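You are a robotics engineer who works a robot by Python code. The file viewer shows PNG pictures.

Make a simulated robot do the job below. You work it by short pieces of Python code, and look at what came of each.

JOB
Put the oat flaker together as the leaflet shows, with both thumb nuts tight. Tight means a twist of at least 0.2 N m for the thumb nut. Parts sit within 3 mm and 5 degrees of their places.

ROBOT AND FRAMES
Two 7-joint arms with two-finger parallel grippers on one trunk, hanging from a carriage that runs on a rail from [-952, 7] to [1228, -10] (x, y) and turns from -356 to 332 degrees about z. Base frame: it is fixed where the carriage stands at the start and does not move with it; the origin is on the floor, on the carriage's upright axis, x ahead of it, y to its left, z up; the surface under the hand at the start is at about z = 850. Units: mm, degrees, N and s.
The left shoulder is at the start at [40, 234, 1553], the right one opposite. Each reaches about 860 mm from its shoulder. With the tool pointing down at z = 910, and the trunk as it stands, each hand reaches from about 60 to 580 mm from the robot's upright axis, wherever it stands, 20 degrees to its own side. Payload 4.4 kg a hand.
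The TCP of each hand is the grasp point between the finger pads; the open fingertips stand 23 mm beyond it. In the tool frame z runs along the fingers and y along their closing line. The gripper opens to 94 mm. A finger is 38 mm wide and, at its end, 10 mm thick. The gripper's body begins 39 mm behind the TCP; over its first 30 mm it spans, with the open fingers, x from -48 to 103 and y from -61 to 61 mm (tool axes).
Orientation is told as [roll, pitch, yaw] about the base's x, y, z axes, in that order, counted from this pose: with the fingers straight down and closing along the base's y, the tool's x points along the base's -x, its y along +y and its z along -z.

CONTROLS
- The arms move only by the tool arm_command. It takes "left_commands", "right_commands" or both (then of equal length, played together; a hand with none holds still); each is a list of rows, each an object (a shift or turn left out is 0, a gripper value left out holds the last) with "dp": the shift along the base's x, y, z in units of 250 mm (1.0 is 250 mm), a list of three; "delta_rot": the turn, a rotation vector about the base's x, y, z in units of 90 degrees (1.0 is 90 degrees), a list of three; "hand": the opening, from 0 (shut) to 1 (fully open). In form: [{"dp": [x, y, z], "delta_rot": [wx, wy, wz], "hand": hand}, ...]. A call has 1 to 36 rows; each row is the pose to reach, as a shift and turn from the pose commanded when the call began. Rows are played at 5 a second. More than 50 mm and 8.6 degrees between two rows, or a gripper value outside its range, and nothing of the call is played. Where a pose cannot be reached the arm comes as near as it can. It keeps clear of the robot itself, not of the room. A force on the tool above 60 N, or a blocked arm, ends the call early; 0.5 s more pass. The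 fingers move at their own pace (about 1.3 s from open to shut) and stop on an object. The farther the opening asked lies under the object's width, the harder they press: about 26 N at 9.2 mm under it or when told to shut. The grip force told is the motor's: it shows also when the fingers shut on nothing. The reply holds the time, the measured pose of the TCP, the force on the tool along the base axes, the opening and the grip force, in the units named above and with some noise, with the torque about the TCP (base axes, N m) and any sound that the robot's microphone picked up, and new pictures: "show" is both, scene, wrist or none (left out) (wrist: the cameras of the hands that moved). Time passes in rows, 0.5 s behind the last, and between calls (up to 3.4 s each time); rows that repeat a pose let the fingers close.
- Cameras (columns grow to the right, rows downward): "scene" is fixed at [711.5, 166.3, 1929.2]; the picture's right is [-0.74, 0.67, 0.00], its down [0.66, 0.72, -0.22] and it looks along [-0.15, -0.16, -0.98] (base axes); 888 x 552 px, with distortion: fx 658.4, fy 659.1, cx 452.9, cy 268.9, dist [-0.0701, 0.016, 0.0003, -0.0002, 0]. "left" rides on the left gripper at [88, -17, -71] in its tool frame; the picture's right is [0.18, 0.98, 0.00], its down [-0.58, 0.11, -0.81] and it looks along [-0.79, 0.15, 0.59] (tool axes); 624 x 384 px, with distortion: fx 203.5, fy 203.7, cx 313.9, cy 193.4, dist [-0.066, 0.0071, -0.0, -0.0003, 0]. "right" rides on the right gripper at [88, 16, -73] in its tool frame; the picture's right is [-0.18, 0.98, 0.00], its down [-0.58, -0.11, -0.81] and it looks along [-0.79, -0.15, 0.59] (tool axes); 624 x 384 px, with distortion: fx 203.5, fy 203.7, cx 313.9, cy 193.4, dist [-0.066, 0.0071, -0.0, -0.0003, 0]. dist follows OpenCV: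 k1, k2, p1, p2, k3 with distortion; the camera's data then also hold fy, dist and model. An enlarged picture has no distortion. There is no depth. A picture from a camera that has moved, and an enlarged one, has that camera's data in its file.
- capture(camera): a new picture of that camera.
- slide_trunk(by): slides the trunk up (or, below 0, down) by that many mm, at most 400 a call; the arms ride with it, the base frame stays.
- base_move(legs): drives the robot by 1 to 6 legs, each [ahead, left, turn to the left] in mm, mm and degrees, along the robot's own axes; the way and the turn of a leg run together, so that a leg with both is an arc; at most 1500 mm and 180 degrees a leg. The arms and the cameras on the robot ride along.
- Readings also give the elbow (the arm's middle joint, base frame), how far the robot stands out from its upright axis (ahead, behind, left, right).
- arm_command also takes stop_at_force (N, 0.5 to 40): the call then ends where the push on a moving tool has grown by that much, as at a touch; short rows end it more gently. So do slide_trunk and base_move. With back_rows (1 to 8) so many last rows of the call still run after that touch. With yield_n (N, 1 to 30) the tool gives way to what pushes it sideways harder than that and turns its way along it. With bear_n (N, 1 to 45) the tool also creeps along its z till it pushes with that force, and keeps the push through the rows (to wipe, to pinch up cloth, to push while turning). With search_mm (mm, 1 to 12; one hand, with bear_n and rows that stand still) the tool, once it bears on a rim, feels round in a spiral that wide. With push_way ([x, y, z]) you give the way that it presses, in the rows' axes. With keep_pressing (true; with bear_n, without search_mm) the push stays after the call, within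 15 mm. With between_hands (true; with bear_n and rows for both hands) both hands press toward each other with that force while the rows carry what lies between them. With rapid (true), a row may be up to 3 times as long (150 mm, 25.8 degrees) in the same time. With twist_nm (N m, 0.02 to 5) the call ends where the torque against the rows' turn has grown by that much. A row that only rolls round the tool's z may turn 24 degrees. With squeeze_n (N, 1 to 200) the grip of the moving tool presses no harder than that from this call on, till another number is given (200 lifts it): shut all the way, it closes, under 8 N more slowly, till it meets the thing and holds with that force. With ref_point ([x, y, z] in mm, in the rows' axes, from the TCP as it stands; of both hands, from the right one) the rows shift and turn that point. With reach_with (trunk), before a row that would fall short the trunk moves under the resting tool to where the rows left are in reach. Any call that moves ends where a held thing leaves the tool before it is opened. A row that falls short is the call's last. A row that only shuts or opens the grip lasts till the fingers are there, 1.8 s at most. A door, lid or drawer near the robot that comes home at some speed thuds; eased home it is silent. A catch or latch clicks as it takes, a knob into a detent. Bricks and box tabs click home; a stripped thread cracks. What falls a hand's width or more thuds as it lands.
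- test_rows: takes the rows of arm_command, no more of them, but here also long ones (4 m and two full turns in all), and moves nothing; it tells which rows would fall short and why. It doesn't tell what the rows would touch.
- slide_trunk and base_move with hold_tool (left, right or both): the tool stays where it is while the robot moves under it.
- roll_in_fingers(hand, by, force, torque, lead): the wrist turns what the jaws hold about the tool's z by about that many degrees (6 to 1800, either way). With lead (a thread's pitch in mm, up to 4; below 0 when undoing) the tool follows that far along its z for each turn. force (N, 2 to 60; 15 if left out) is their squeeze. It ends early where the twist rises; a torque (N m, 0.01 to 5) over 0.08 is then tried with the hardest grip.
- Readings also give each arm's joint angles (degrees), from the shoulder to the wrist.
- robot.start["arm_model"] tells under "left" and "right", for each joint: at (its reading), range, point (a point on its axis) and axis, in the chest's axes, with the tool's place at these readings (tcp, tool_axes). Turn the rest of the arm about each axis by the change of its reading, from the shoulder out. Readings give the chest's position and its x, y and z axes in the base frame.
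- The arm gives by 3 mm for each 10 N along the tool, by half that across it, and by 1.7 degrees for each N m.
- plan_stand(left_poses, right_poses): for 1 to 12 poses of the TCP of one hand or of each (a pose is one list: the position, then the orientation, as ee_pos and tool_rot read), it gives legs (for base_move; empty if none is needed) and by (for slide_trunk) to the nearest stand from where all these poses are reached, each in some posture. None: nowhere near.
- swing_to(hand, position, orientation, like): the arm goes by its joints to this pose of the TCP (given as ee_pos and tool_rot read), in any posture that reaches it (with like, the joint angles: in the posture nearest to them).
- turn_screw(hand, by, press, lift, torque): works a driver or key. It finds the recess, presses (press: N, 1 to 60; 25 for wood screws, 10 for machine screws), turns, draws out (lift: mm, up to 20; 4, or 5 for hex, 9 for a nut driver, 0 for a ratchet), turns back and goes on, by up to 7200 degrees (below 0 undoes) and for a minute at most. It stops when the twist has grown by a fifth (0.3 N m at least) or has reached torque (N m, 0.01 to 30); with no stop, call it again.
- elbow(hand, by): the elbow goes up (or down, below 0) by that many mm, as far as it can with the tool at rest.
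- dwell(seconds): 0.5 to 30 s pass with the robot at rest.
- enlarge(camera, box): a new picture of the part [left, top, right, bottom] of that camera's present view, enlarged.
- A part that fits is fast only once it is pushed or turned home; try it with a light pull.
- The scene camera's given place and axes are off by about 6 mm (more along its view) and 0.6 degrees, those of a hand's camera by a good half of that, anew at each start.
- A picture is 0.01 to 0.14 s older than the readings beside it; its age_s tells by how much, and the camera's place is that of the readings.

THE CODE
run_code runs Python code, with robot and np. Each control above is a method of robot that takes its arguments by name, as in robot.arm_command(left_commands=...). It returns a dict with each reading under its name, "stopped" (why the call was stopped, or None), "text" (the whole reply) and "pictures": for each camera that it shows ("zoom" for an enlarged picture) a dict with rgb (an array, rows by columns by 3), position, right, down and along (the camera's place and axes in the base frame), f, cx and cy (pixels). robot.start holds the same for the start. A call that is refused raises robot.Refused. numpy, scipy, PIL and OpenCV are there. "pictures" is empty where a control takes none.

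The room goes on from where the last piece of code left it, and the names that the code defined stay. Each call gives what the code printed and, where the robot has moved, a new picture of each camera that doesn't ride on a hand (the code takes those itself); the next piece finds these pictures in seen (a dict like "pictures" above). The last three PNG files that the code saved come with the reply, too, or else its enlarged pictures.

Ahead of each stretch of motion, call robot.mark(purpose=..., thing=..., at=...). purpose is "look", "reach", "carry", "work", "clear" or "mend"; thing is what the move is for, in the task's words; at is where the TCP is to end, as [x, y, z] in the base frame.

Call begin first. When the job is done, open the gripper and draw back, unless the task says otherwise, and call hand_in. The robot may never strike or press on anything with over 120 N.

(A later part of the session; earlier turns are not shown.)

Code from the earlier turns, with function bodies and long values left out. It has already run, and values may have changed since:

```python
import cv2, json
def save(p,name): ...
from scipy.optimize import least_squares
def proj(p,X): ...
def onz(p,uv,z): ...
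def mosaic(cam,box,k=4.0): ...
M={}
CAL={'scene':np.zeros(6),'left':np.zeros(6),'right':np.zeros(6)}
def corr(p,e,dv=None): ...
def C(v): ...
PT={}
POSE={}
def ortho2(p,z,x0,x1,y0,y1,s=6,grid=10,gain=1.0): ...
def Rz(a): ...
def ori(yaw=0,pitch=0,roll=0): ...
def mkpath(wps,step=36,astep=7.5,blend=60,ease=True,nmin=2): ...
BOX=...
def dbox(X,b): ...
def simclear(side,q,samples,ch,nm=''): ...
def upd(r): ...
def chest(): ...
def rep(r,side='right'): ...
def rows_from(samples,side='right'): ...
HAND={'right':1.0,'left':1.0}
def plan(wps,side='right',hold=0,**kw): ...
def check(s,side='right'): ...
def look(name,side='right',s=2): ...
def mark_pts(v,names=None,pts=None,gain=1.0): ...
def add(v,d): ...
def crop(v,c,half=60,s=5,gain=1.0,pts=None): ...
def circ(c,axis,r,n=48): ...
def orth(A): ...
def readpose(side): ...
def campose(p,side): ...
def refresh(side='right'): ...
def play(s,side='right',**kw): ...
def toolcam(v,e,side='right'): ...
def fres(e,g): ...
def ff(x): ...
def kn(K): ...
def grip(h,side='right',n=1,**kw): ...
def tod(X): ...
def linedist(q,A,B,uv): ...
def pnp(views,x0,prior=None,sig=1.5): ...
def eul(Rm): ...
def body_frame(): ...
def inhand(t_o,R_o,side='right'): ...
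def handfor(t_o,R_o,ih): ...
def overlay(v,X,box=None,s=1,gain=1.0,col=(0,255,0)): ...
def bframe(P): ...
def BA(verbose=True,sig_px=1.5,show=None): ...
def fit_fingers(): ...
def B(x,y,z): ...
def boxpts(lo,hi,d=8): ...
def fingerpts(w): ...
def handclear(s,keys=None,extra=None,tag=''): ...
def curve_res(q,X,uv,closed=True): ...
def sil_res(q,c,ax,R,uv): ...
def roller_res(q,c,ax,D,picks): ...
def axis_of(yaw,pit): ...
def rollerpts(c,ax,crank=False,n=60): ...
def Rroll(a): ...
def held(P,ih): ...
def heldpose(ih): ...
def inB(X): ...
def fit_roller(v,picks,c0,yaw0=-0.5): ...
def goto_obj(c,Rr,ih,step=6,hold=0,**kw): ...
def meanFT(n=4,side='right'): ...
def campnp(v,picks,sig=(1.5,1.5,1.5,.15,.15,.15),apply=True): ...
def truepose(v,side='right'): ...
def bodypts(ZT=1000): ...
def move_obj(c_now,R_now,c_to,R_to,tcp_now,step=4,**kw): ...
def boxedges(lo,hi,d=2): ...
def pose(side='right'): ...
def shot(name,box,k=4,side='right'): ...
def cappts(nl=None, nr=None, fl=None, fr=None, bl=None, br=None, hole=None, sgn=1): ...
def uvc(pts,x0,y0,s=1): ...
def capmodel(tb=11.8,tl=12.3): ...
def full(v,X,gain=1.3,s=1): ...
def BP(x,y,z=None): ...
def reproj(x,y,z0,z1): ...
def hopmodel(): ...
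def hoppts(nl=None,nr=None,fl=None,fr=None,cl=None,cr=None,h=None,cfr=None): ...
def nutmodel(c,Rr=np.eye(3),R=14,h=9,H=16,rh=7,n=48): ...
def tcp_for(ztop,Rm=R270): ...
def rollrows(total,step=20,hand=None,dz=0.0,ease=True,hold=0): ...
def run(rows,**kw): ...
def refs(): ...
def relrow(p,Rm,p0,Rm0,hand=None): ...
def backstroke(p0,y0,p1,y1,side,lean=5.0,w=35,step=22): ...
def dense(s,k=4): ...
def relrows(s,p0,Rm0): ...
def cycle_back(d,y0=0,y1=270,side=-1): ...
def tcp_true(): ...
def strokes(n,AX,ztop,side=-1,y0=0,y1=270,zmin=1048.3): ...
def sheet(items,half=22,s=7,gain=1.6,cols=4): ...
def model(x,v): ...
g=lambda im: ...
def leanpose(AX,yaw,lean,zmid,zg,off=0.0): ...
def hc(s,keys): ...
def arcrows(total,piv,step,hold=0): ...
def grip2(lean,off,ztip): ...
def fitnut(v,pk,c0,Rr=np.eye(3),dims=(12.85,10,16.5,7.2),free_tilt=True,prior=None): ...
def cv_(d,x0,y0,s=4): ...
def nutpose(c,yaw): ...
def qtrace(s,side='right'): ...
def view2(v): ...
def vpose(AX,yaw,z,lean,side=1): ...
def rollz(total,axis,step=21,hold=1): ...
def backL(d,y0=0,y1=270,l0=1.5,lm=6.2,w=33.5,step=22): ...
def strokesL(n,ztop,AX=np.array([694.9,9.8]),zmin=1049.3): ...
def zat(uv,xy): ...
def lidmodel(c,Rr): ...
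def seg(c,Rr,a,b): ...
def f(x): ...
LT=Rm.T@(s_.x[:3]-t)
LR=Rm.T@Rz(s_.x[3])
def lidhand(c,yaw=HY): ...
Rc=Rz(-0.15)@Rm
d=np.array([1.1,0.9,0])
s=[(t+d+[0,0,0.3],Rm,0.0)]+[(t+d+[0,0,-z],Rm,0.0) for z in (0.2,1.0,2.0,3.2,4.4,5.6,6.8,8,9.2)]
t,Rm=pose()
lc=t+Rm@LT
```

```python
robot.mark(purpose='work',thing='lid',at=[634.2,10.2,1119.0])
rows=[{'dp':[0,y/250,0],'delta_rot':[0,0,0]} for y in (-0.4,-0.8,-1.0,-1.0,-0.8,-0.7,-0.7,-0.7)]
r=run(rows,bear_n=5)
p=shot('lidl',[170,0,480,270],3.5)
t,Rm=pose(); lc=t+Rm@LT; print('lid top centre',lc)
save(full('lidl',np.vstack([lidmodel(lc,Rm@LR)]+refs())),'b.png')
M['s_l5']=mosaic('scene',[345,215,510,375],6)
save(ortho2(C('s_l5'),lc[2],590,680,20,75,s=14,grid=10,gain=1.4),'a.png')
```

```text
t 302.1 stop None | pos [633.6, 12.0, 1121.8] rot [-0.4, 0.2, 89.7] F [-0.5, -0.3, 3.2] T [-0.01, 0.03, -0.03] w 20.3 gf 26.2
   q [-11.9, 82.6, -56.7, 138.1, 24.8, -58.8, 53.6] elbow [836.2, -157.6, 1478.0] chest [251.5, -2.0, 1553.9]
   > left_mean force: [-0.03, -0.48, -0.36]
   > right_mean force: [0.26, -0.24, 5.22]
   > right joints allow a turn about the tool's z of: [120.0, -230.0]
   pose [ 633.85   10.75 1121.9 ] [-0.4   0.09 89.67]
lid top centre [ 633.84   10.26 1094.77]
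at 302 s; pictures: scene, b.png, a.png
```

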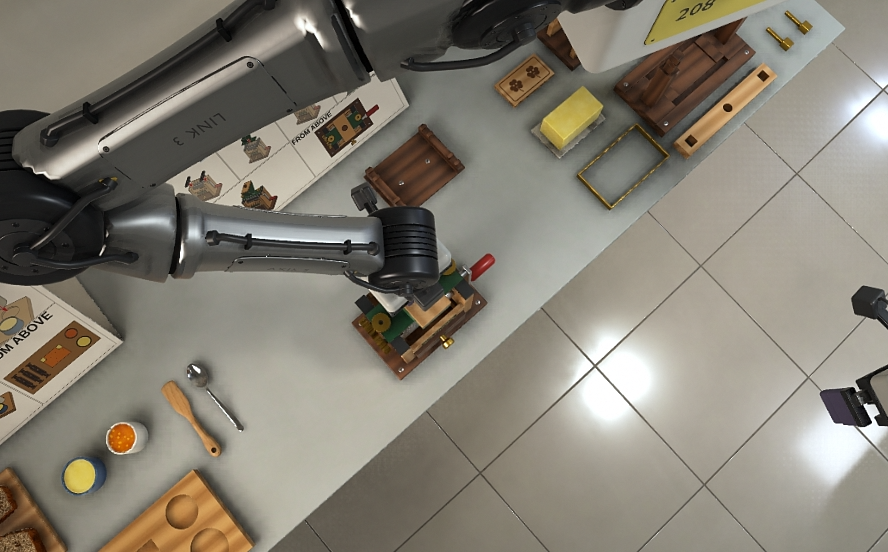

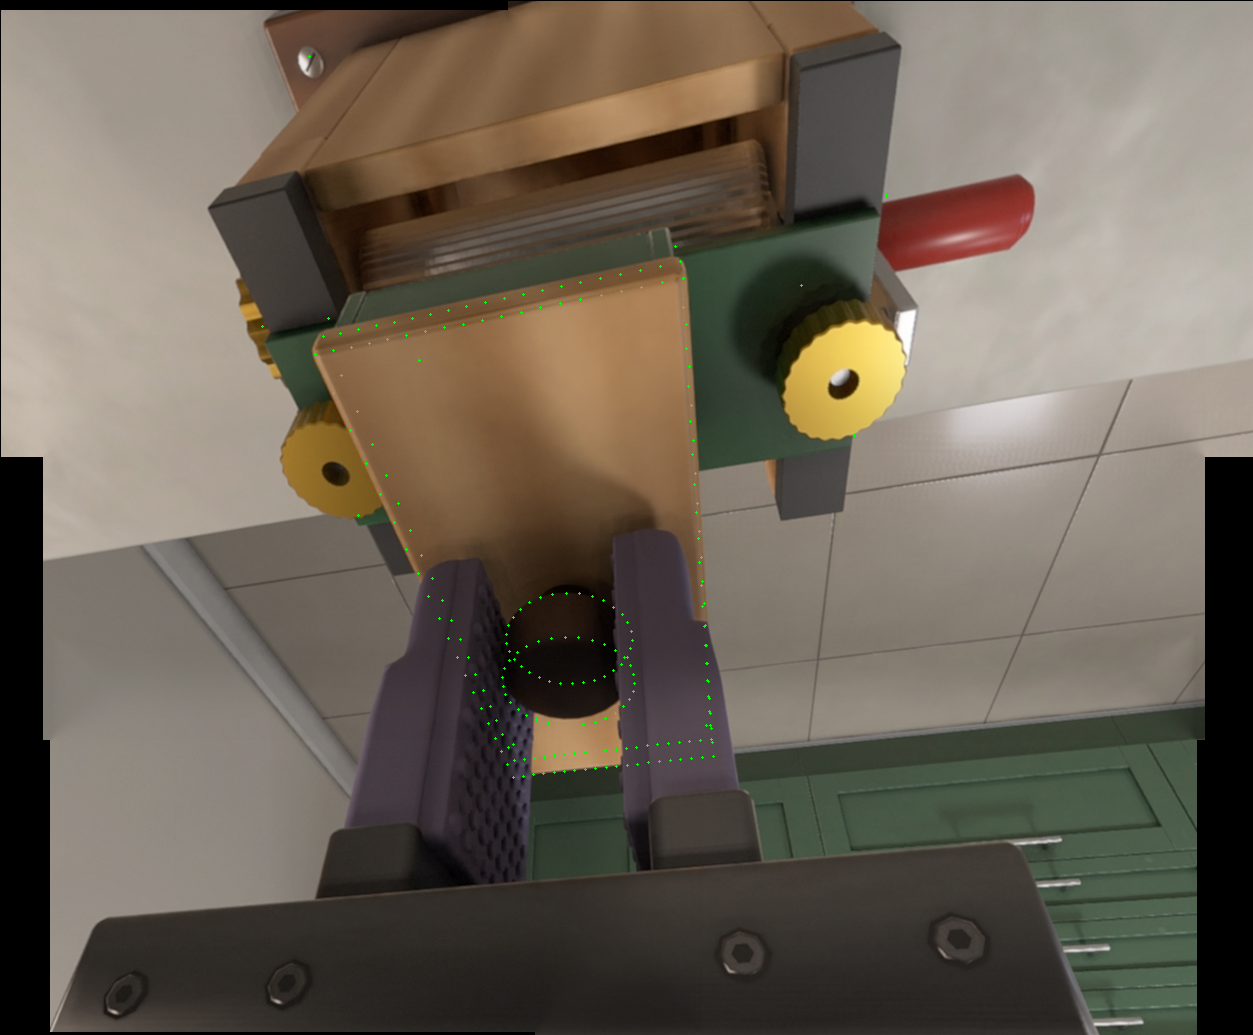

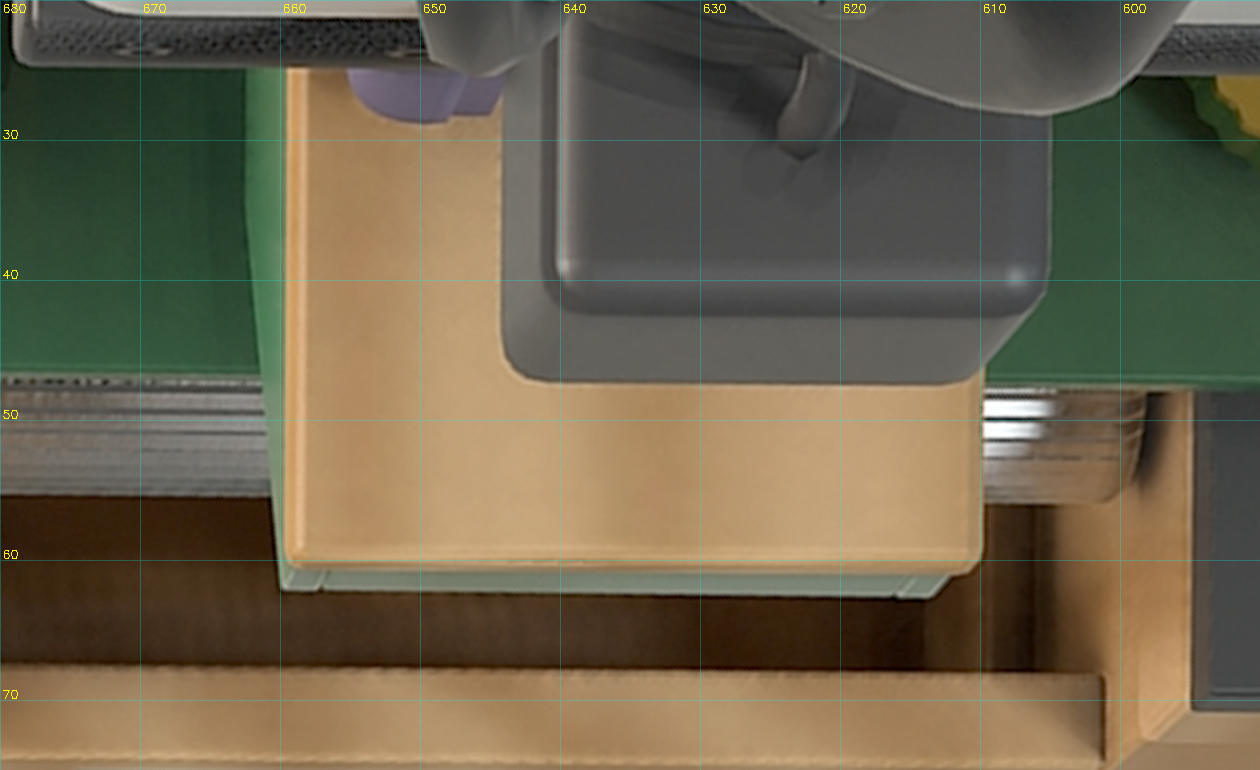

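```python
p=shot('lidz',[235,40,370,115],6)
save(cv2.resize(g(p['rgb']),None,fx=1.7,fy=1.7,interpolation=cv2.INTER_CUBIC),'a.png')
ims=[crop(v,c,half=60,s=5,gain=1.5) for c in((345,320),(660,250)) for v in('lidh','lidi','lidl')]
save(np.vstack([np.hstack(ims[:3]),np.hstack(ims[3:])]),'b.png')
ims=[crop('hop_rel',c,half=60,s=5,gain=1.5) for c in((560,290),(810,230),(700,640),(850,625),(545,400),(962,320))]
save(np.vstack([np.hstack(ims[:3]),np.hstack(ims[3:])]),'c.png')
```

```text
at 302 s; pictures: a.png, b.png, c.png
```

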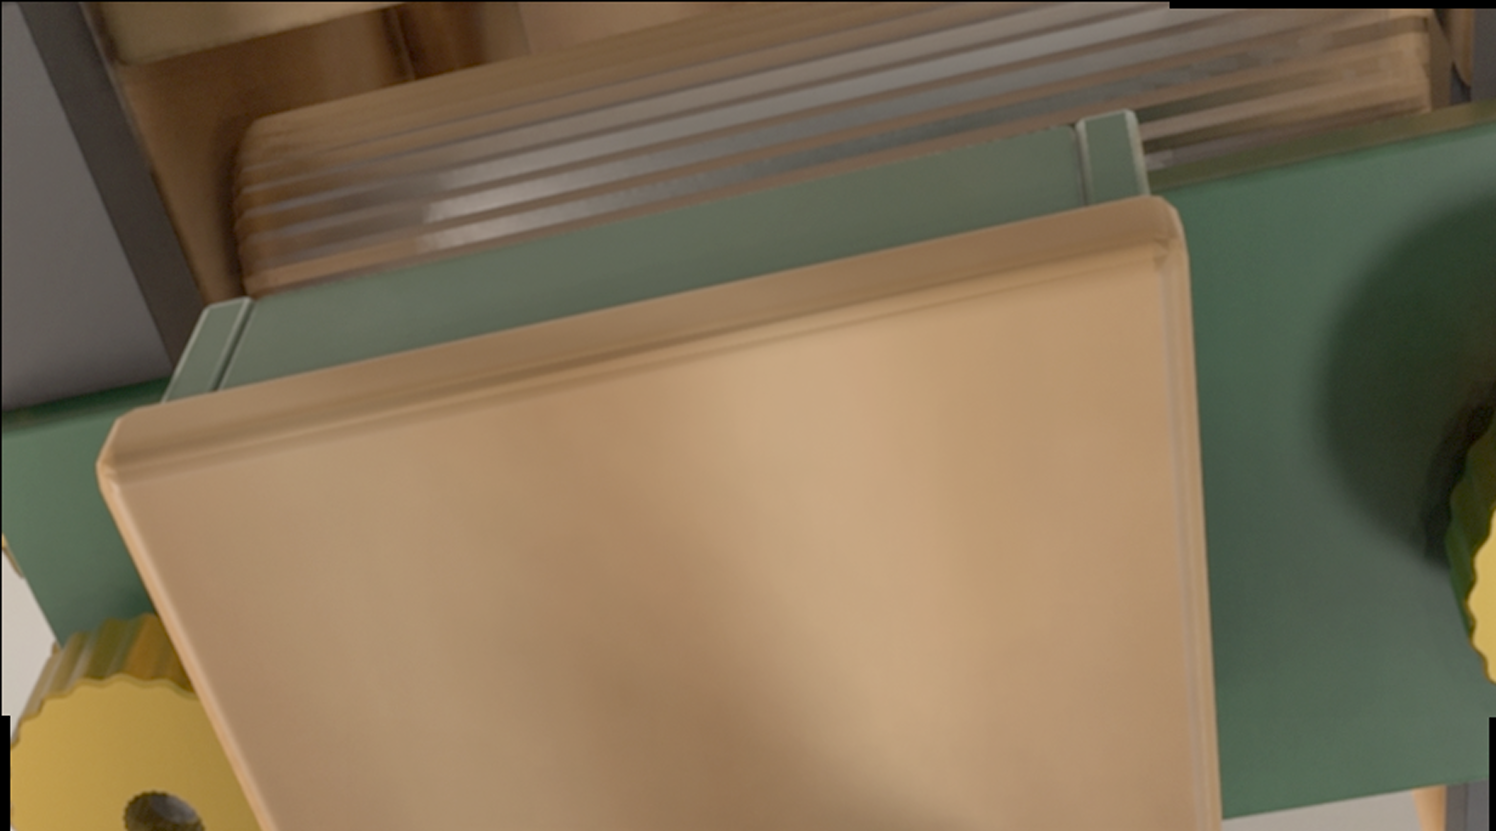

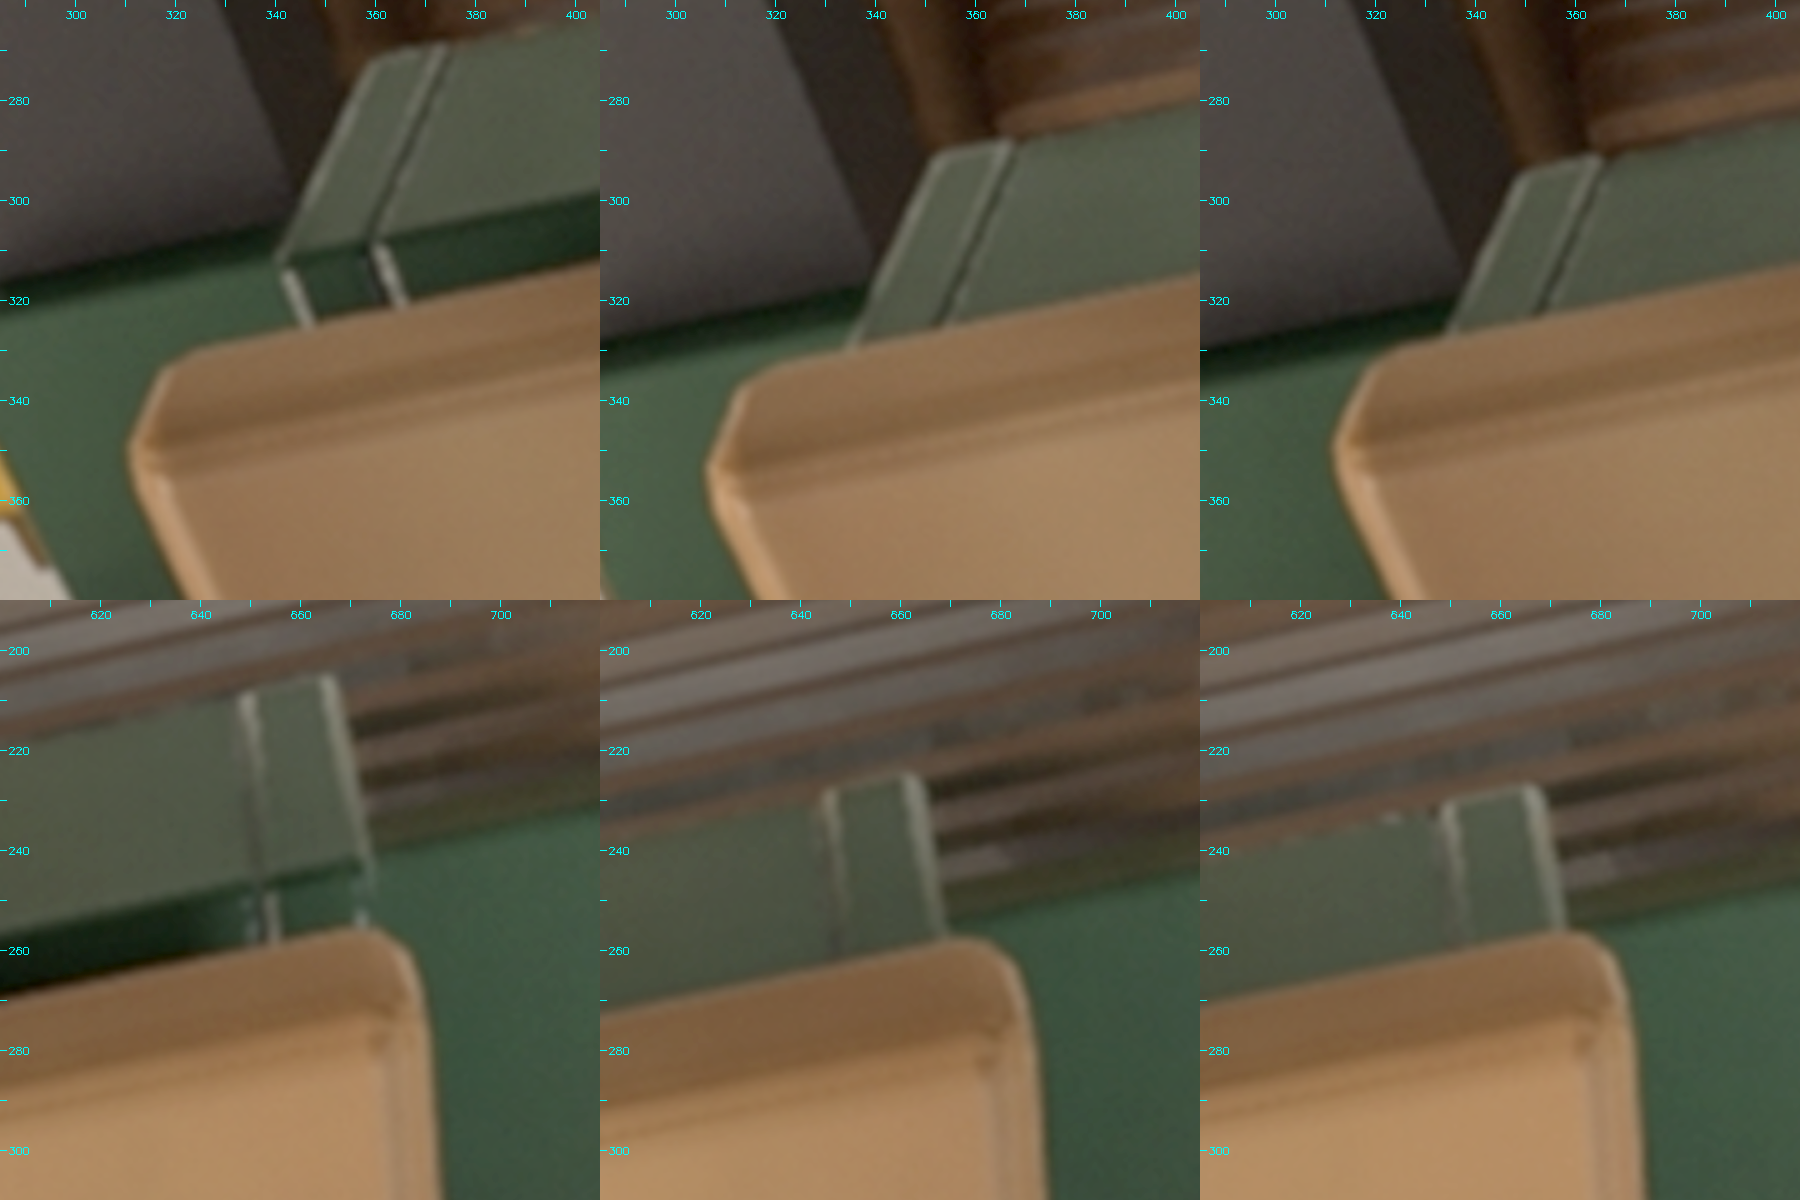

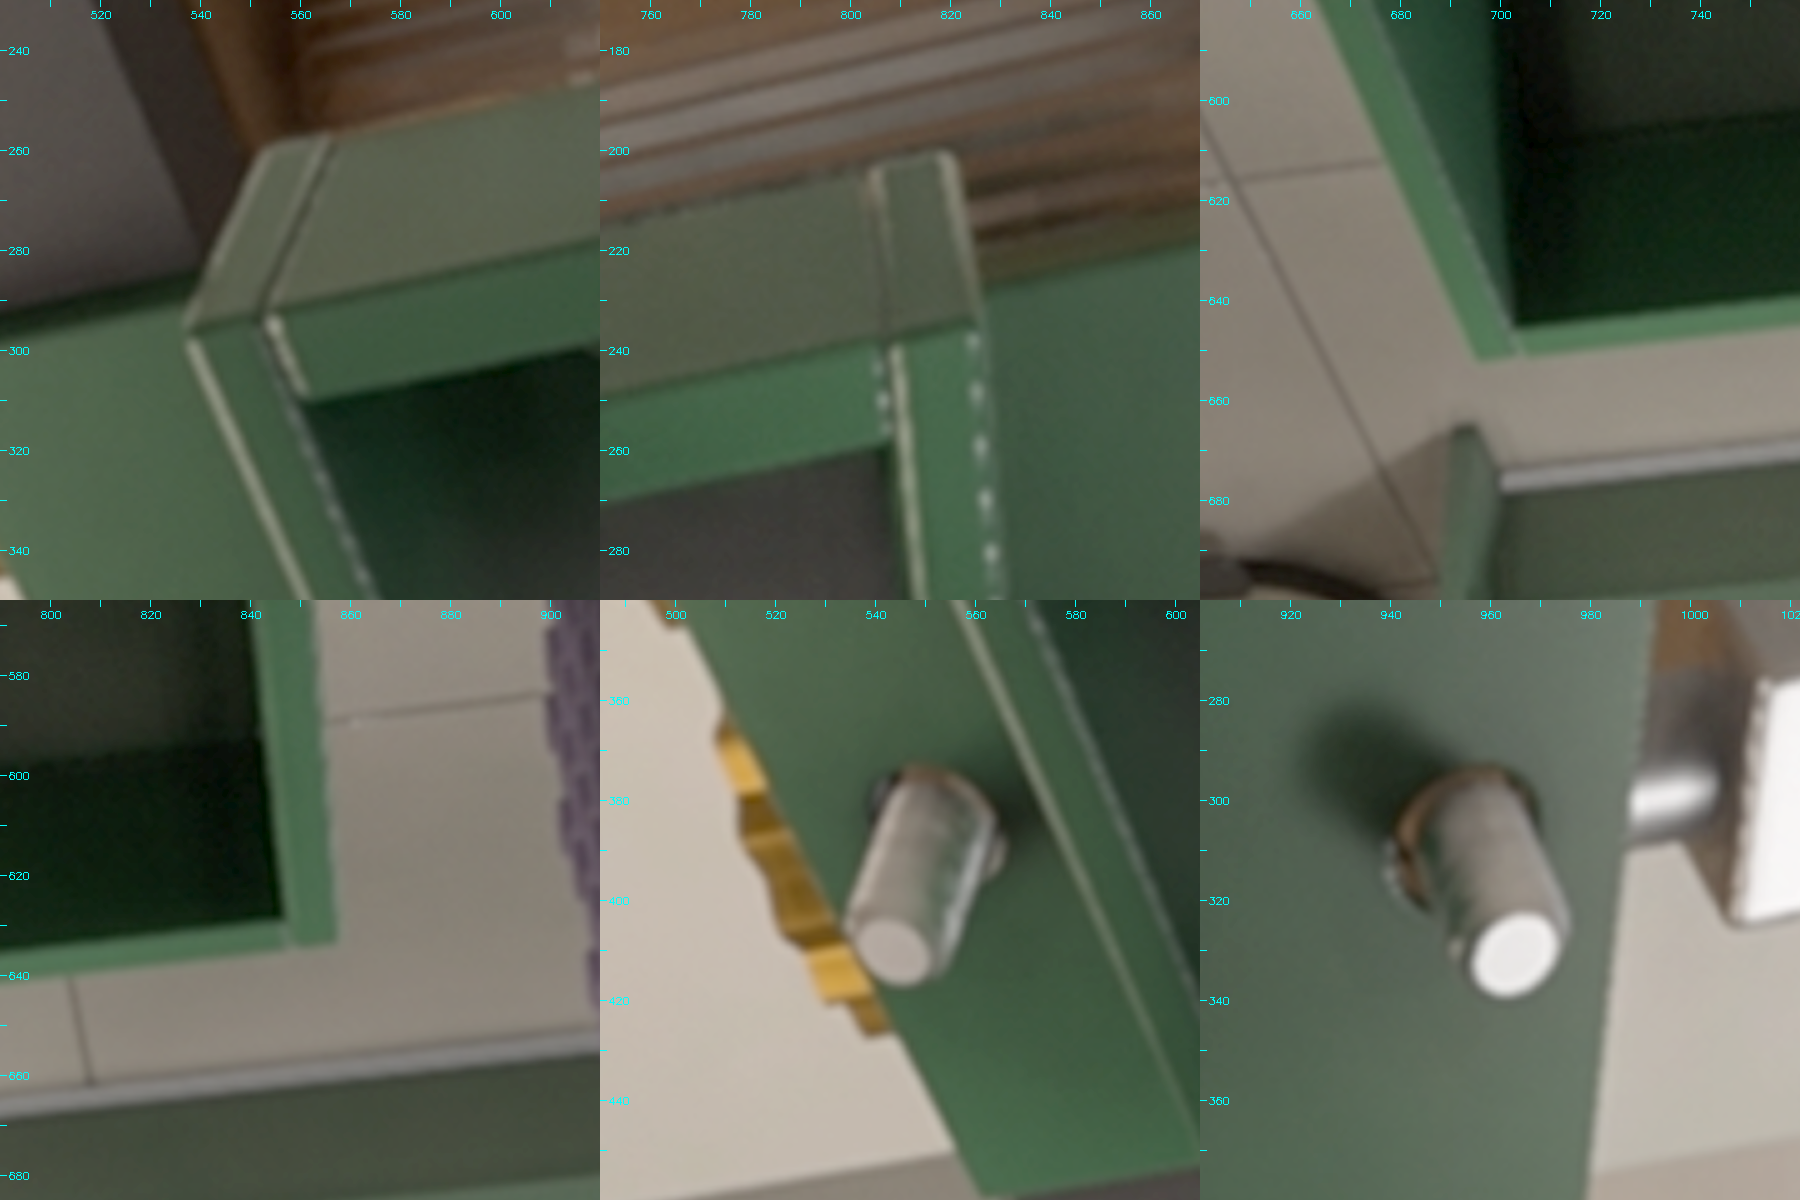

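```python
Sq=C('s_hop')
hp=dict(tLb=((536.5,296.5),(656.8,-41.4)),tRb=((827,235),(609.0,-40.6)),tLf=((695.5,652.3),(658.0,58.4)),tRf=((857.5,633.5),(610.2,59.2)))
def rim(z,xy): return onz(Sq,proj(Sq,[xy[0],xy[1],1085.7])[0],z)
def f(x):
    q=corr(M['hop_rel'],CAL['right'],x[1:7]); r=[(proj(q,rim(x[0],xy))[0]-uv) for uv,xy in hp.values()]
    r+=[proj(q,PT['studL'])[0]-(544,410),proj(q,[573.57,9.99,1029.3])[0]-(965,331),proj(q,PT['scrC'])[0]-(516.5,69.5)]
    return np.concatenate(r+[x[1:7]/np.array([.8,.8,.8,.15,.15,.15])])
s_=least_squares(f,np.r_[1086,np.zeros(6)]); print('rim z',s_.x,np.sqrt(np.diag(np.linalg.inv(s_.jac.T@s_.jac))),s_.fun.round(1))
for k,(uv,xy) in hp.items(): print(k,rim(s_.x[0],xy))
# lid size on the table from edges
im=ortho2(C('s27h'),861,810,935,-185,-95,s=10,grid=10,gain=1.2); save(im,'a.png')
# near end of the lid now: bottom and top edge against the hand
q=C('lidl'); t,Rm=POSE['lidl']
campnp('lidl',[(PT['scrC'],(310.5,62)),(np.array([573.7,10.1,1032.7]),(843.5,384)),(np.array([693.5,9.3,1032.7]),(335.5,474))],apply=True)
q=C('lidl'); print('cam',q['position'])
for nm,uv in dict(botL=(318,331),botR=(682,255.5),topL=(311,353),topR=(686,275)).items():
    print(nm,[ (z,onz(q,uv,z)[:2].round(1).tolist()) for z in (1086,1088,1090,1092,1094)])
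```

```text
rim z [1087.55   -0.64   -0.41   -1.06   -0.06    0.07    0.02] [0.3  0.22 0.36 0.24 0.07 0.08 0.07] [-0.2 -0.7 -0.3  0.2 -0.7  0.   0.9  0.5  0.2  0.5 -0.1 -0.4  0.3  0.1
 -0.8 -0.5 -1.3 -0.4  0.5  0.1]
tLb [ 656.91  -40.95 1087.55]
tRb [ 609.22  -40.15 1087.55]
tLf [ 658.11   58.63 1087.55]
tRf [ 610.41   59.43 1087.55]
lidl shift world [ 0.   -0.9  -1.09] rot [-0.05 -0.   -0.01] res [-0.1, -0.0, -0.2, -0.0, 0.2, -0.2] sd [0.53 0.46 0.62 0.11 0.13 0.1 ]
cam [ 614.11  -77.65 1190.71]
botL [(1086, [659.0, -40.7]), (1088, [658.2, -41.4]), (1090, [657.3, -42.1]), (1092, [656.5, -42.8]), (1094, [655.6, -43.5])]
botR [(1086, [609.0, -40.2]), (1088, [609.1, -40.9]), (1090, [609.2, -41.6]), (1092, [609.3, -42.3]), (1094, [609.4, -43.1])]
topL [(1086, [661.4, -38.2]), (1088, [660.5, -38.9]), (1090, [659.6, -39.7]), (1092, [658.7, -40.4]), (1094, [657.8, -41.2])]
topR [(1086, [608.7, -37.9]), (1088, [608.8, -38.7]), (1090, [608.9, -39.4]), (1092, [609.0, -40.2]), (1094, [609.1, -40.9])]
at 302 s; pictures: a.png
```

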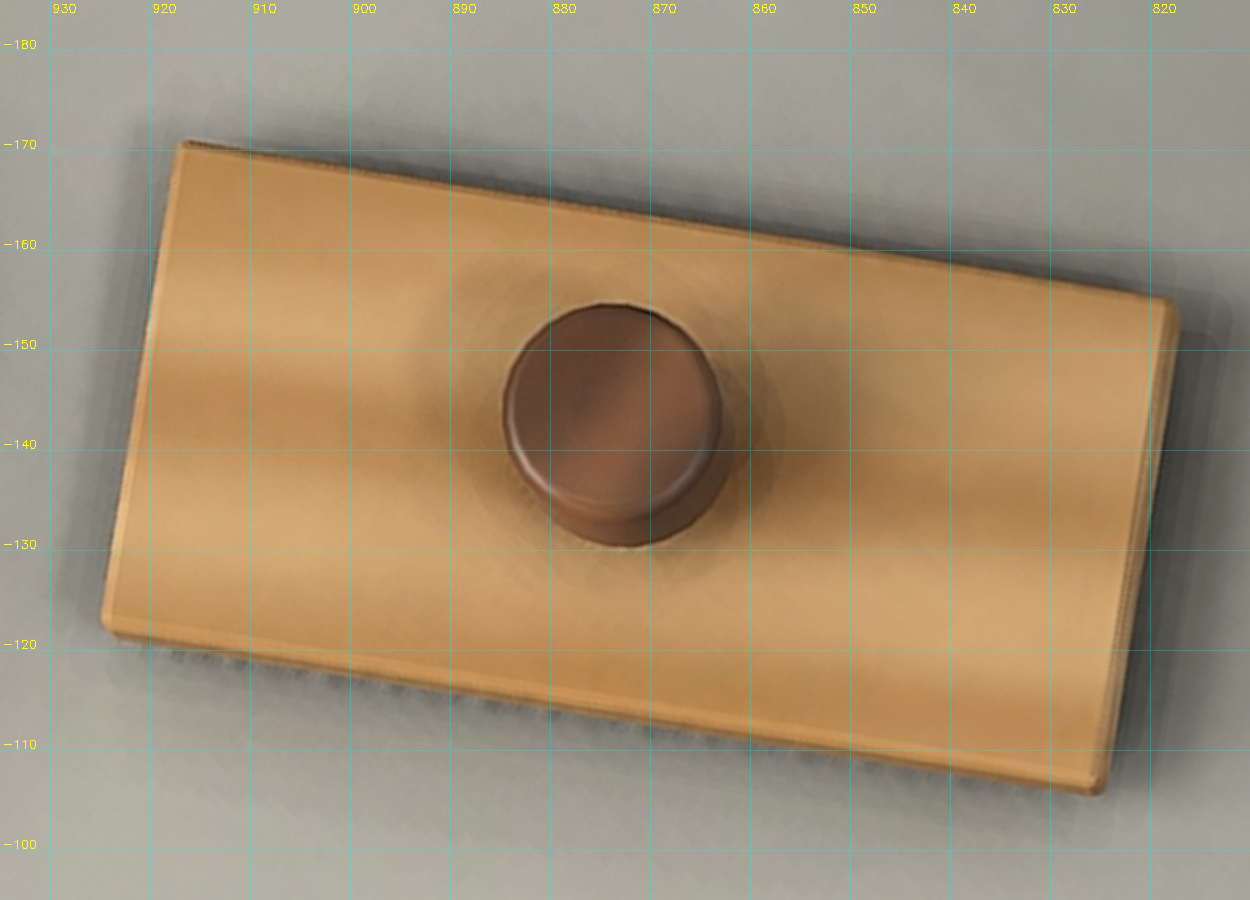

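```python
BOX['hopper']=([609,-41.5,1011],[660,61,1094]); BOX['knob']=([623,-2,1094],[645.5,21,1112])
t,Rm=pose(); end=np.array([634,-95,1205.])
s=[(t,Rm,0.45)]+mkpath([(t,Rm,0.45),(t+[0,0,55],Rm,0.7),(end,ori(90),1.0)],step=30,blend=30)
handclear(s); check(s)
robot.mark(purpose='clear',thing='lid',at=end.tolist())
r=play(s)
p=shot('fin',[190,0,440,220],5)
save(g(p['rgb']),'b.png')
M['s_fin']=mosaic('scene',[345,215,510,385],6)
save(g(M['s_fin']['rgb']),'a.png')
save(ortho2(C('s_fin'),1093.7,553,713,-50,70,s=8,grid=10,gain=1.4),'c.png')
```

```text
5hoppe 12knob 23knob 44knob 55knob 67knob 83hoppe 92hoppe 97hoppe
9 rows; right hand would fall short: row 4, 5, 6, 7, 8, 9 (row 4: joint 4 at its end (1 is at the shoulder); short by 14.0 mm and 0.0 degrees; the last pose is in reach with the trunk moved by -450.0 mm; with reach_with the robot looks for a place from which the rows are in reach)
  sim err 33.1 q [  22.  105. -109.  144.    5.  -38.   63.] elb [ 825. -191. 1611.] clr 117 knob
t 304.1 stop None | pos [634.2, 5.7, 1157.9] rot [-0.3, 0.5, 89.7] F [-0.6, 0.0, -0.1] T [-0.01, -0.01, -0.02] w 65.9 gf 0.0
   q [-11.9, 88.4, -56.0, 143.9, 26.4, -58.7, 56.1] elbow [843.1, -148.7, 1513.2] chest [251.4, -1.9, 1553.9]
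   > right hand out of reach, approached as far as the arm can: row 4 (row 4: joint 4 at its end (1 is at the shoulder); short by 13.0 mm and 0.0 degrees)
   > right joints allow a turn about the tool's z of: [110.0, -220.0]
   by camera [ 634.57    5.56 1158.4 ] [-0.25  0.45 89.61] | off goal [  0.57 100.56 -46.6 ] [-0.46 -0.25 -0.39] | read-cam [-0.37  0.14 -0.5 ]
at 305 s; pictures: scene, b.png, a.png, c.png
```

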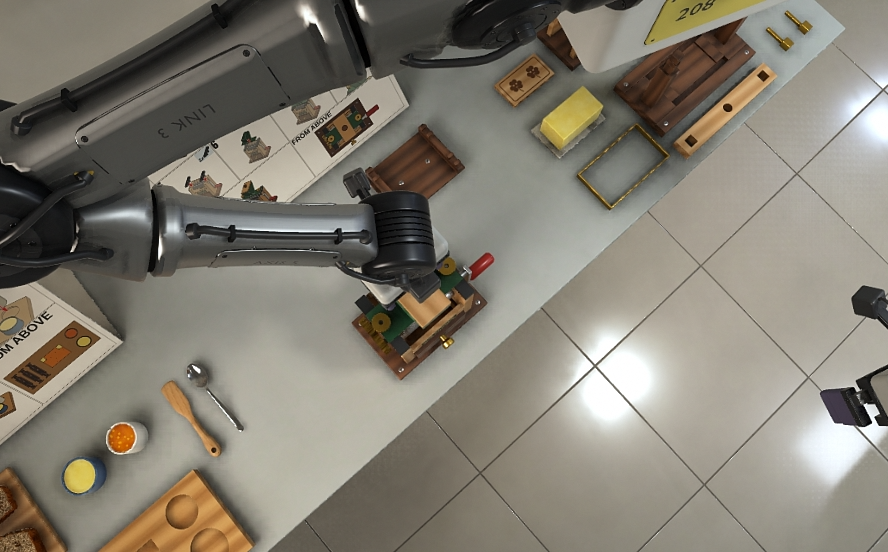

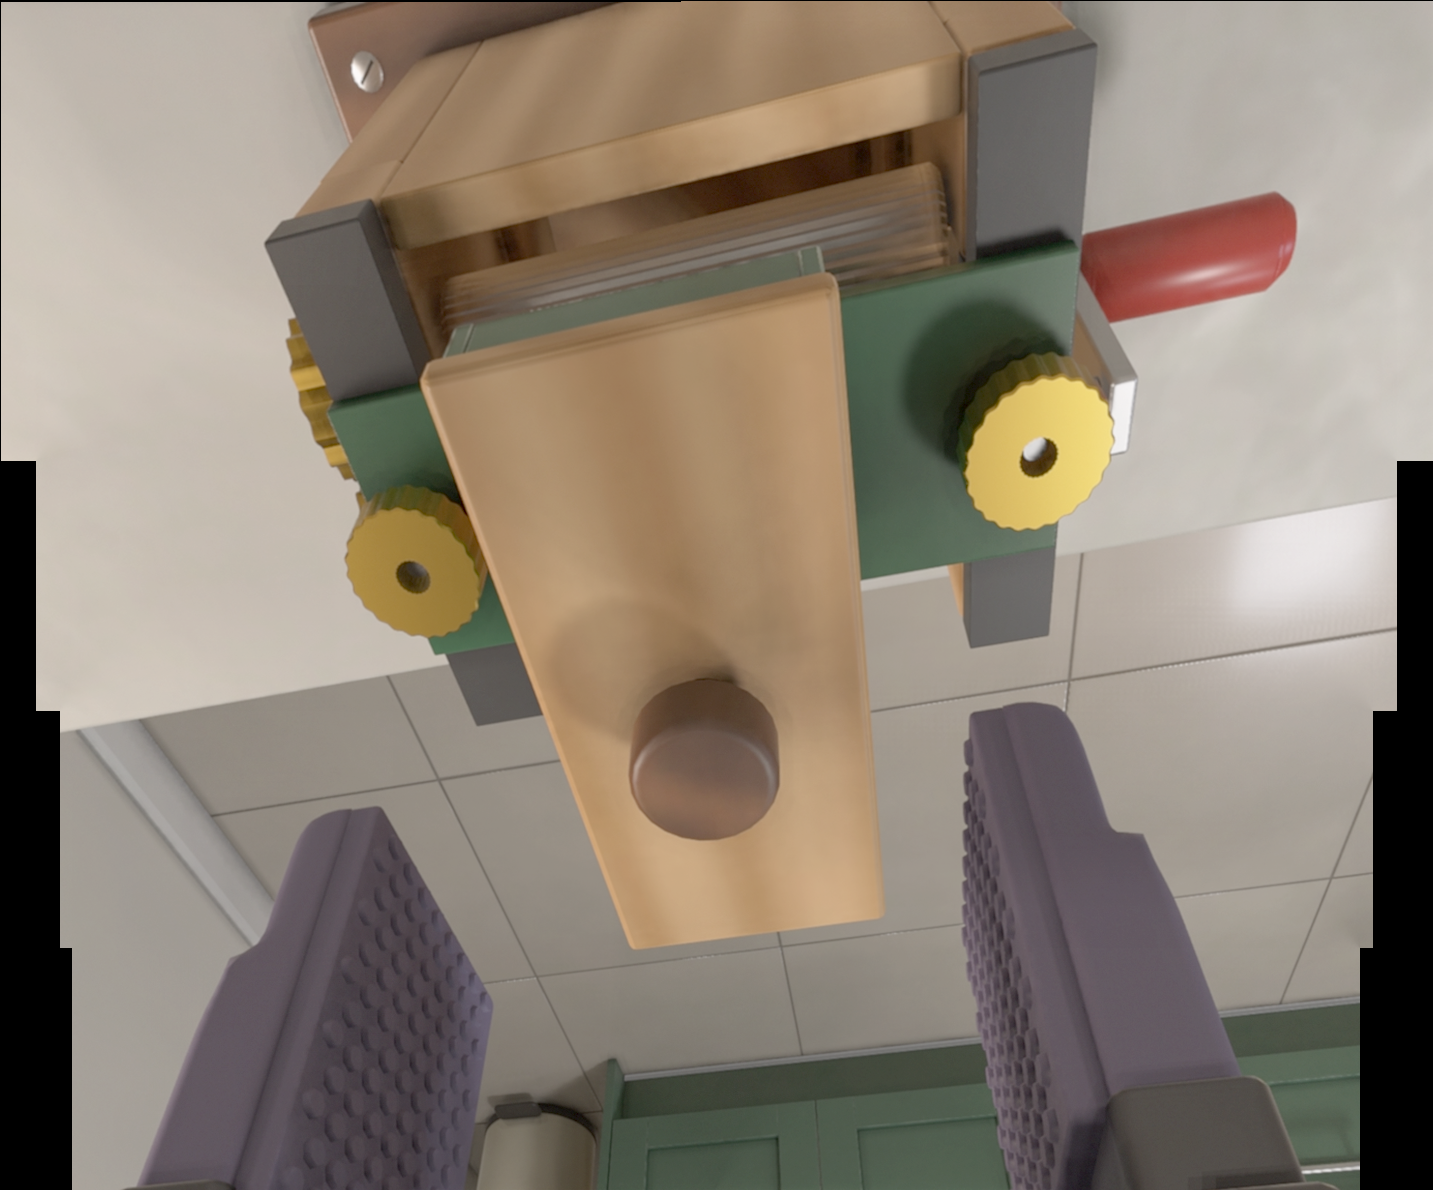

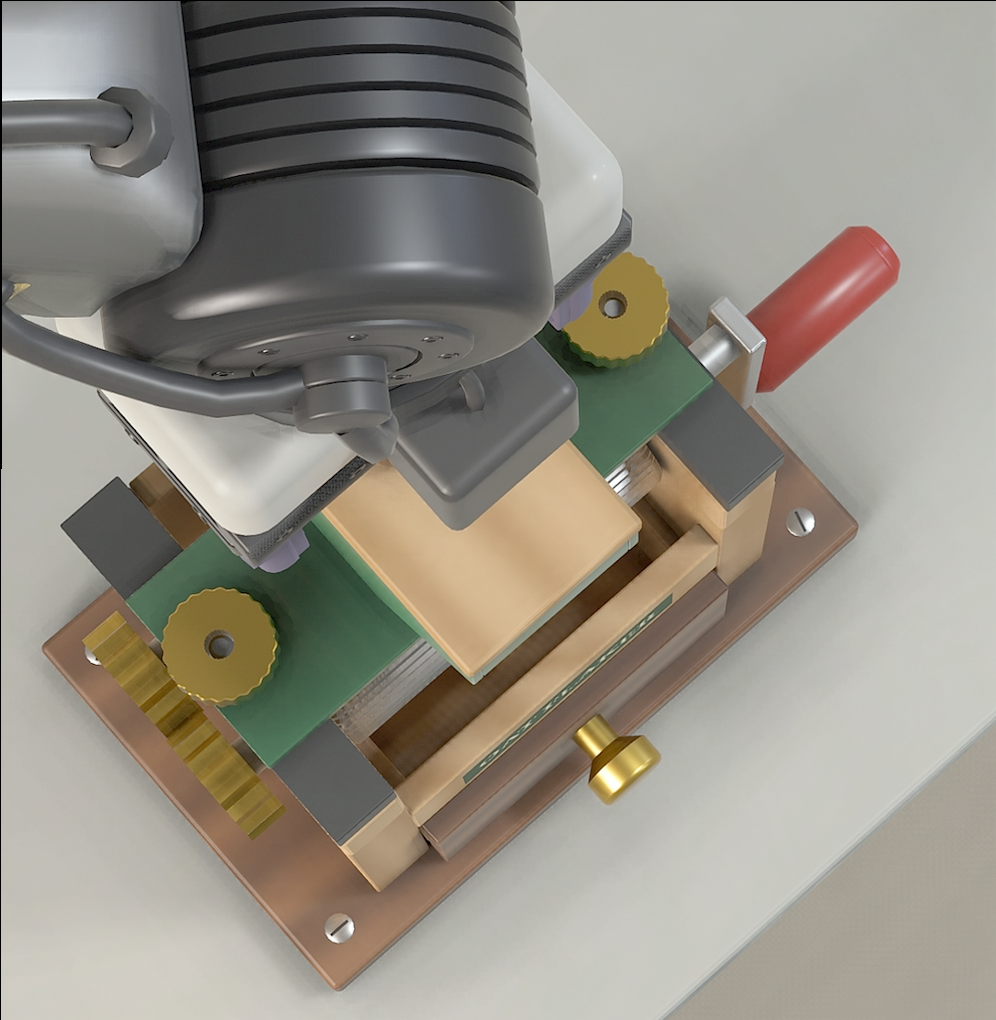

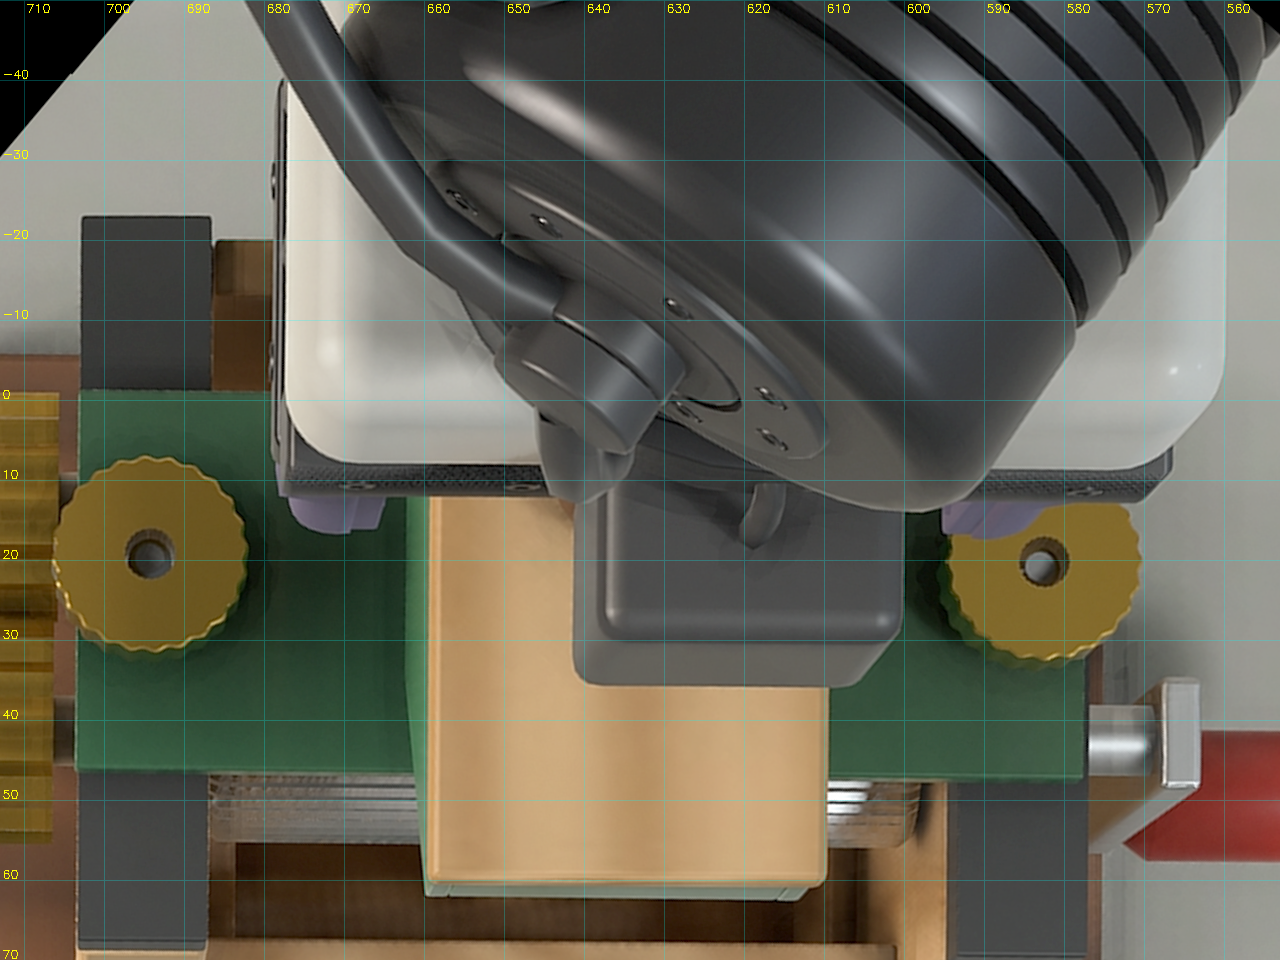

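```python
t,Rm=pose(); HAND['right']=0.7; end=np.array([775,-135,1140.])
s=plan([(np.array([700,-50,1158.]),ori(100),0.9),(end,ori(120),1.0)],step=36,blend=50)
handclear(s); check(s); qtrace(s)
```

```text
27knob 23knob 33knob 40hoppe 57hoppe 87hoppe 111hoppe 122hoppe
8 rows; every row is in reach
  sim err 0.0 q [-14. 106. -79. 122. -10. -17.  54.] elb [ 843. -137. 1622.] clr 153 knob
[-13, 91, -57, 143, 25, -55, 56] 0.0; [-15, 95, -59, 142, 23, -49, 55] 0.0; [-16, 100, -62, 139, 18, -40, 54] 0.0; [-17, 103, -65, 135, 13, -33, 53] 0.0; [-18, 105, -69, 131, 6, -27, 53] 0.0; [-17, 106, -73, 127, -2, -22, 53] 0.0; [-15, 106, -77, 124, -8, -19, 54] 0.0; [-14, 106, -79, 122, -10, -17, 54] 0.0;
at 305 s; pictures: scene
```

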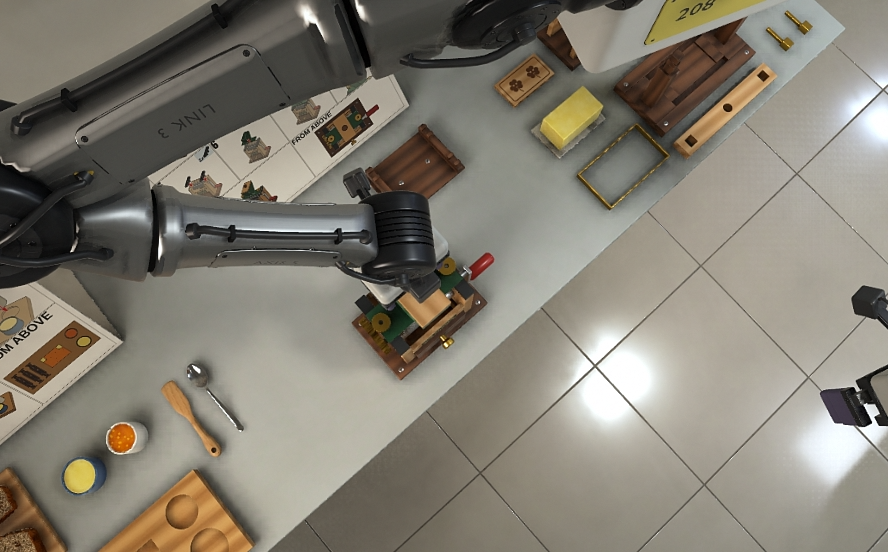

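```python
end=np.array([785,-135,1095.])
s=plan([(np.array([705,-52,1158.]),ori(100),0.9),(end,ori(120),1.0)],step=36,blend=50)
handclear(s)
tr=robot.test_rows(right_commands=rows_from(s))['text']; print(tr)
if 'every row' in tr:
    robot.mark(purpose='clear',thing='oat flaker',at=end.tolist())
    r=play(s)
    t,Rm=pose()
    p=shot('fin0',[0,0,624,384],1.0); uv=proj(C('fin0'),[634,10,1030])[0]; print(uv)
    cx_,cy_=uv/ p['f']*203.5 - np.array([p['cx'],p['cy']])/p['f']*203.5+[313.9,193.4]
    p=shot('fin2',[max(0,cx_-75),max(0,cy_-85),cx_+75,cy_+65],6)
    save(g(p['rgb']),'b.png')
    M['s_fin2']=mosaic('scene',[345,215,510,385],6)
    save(M['s_fin2']['rgb'],'a.png')
    save(ortho2(C('s_fin2'),1093.7,553,713,-50,70,s=8,grid=10,gain=1.4),'c.png')
```

```text
27knob 23knob 30knob 34hoppe 40hoppe 63hoppe 93hoppe 111hoppe 115hoppe
every row is in reach
t 306.7 stop None | pos [785.4, -132.2, 1093.9] rot [0.1, -0.5, 120.1] F [-1.3, 0.0, 0.2] T [-0.02, 0.01, 0.01] w 93.0 gf 0.1
   q [-17.0, 98.9, -73.8, 114.7, -4.2, -15.9, 47.8] elbow [846.0, -144.7, 1578.4] chest [251.4, -2.0, 1554.0]
   > right joints allow a turn about the tool's z of: [190.0, -260.0]
   by camera [ 785.81 -132.83 1094.96] [  0.07  -0.41 120.05] | off goal [ 0.81  2.17 -0.04] [0.32 0.27 0.05] | read-cam [-0.41  0.63 -1.06]
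[435.27 263.24]
at 307 s; pictures: scene, b.png, a.png, c.png
```

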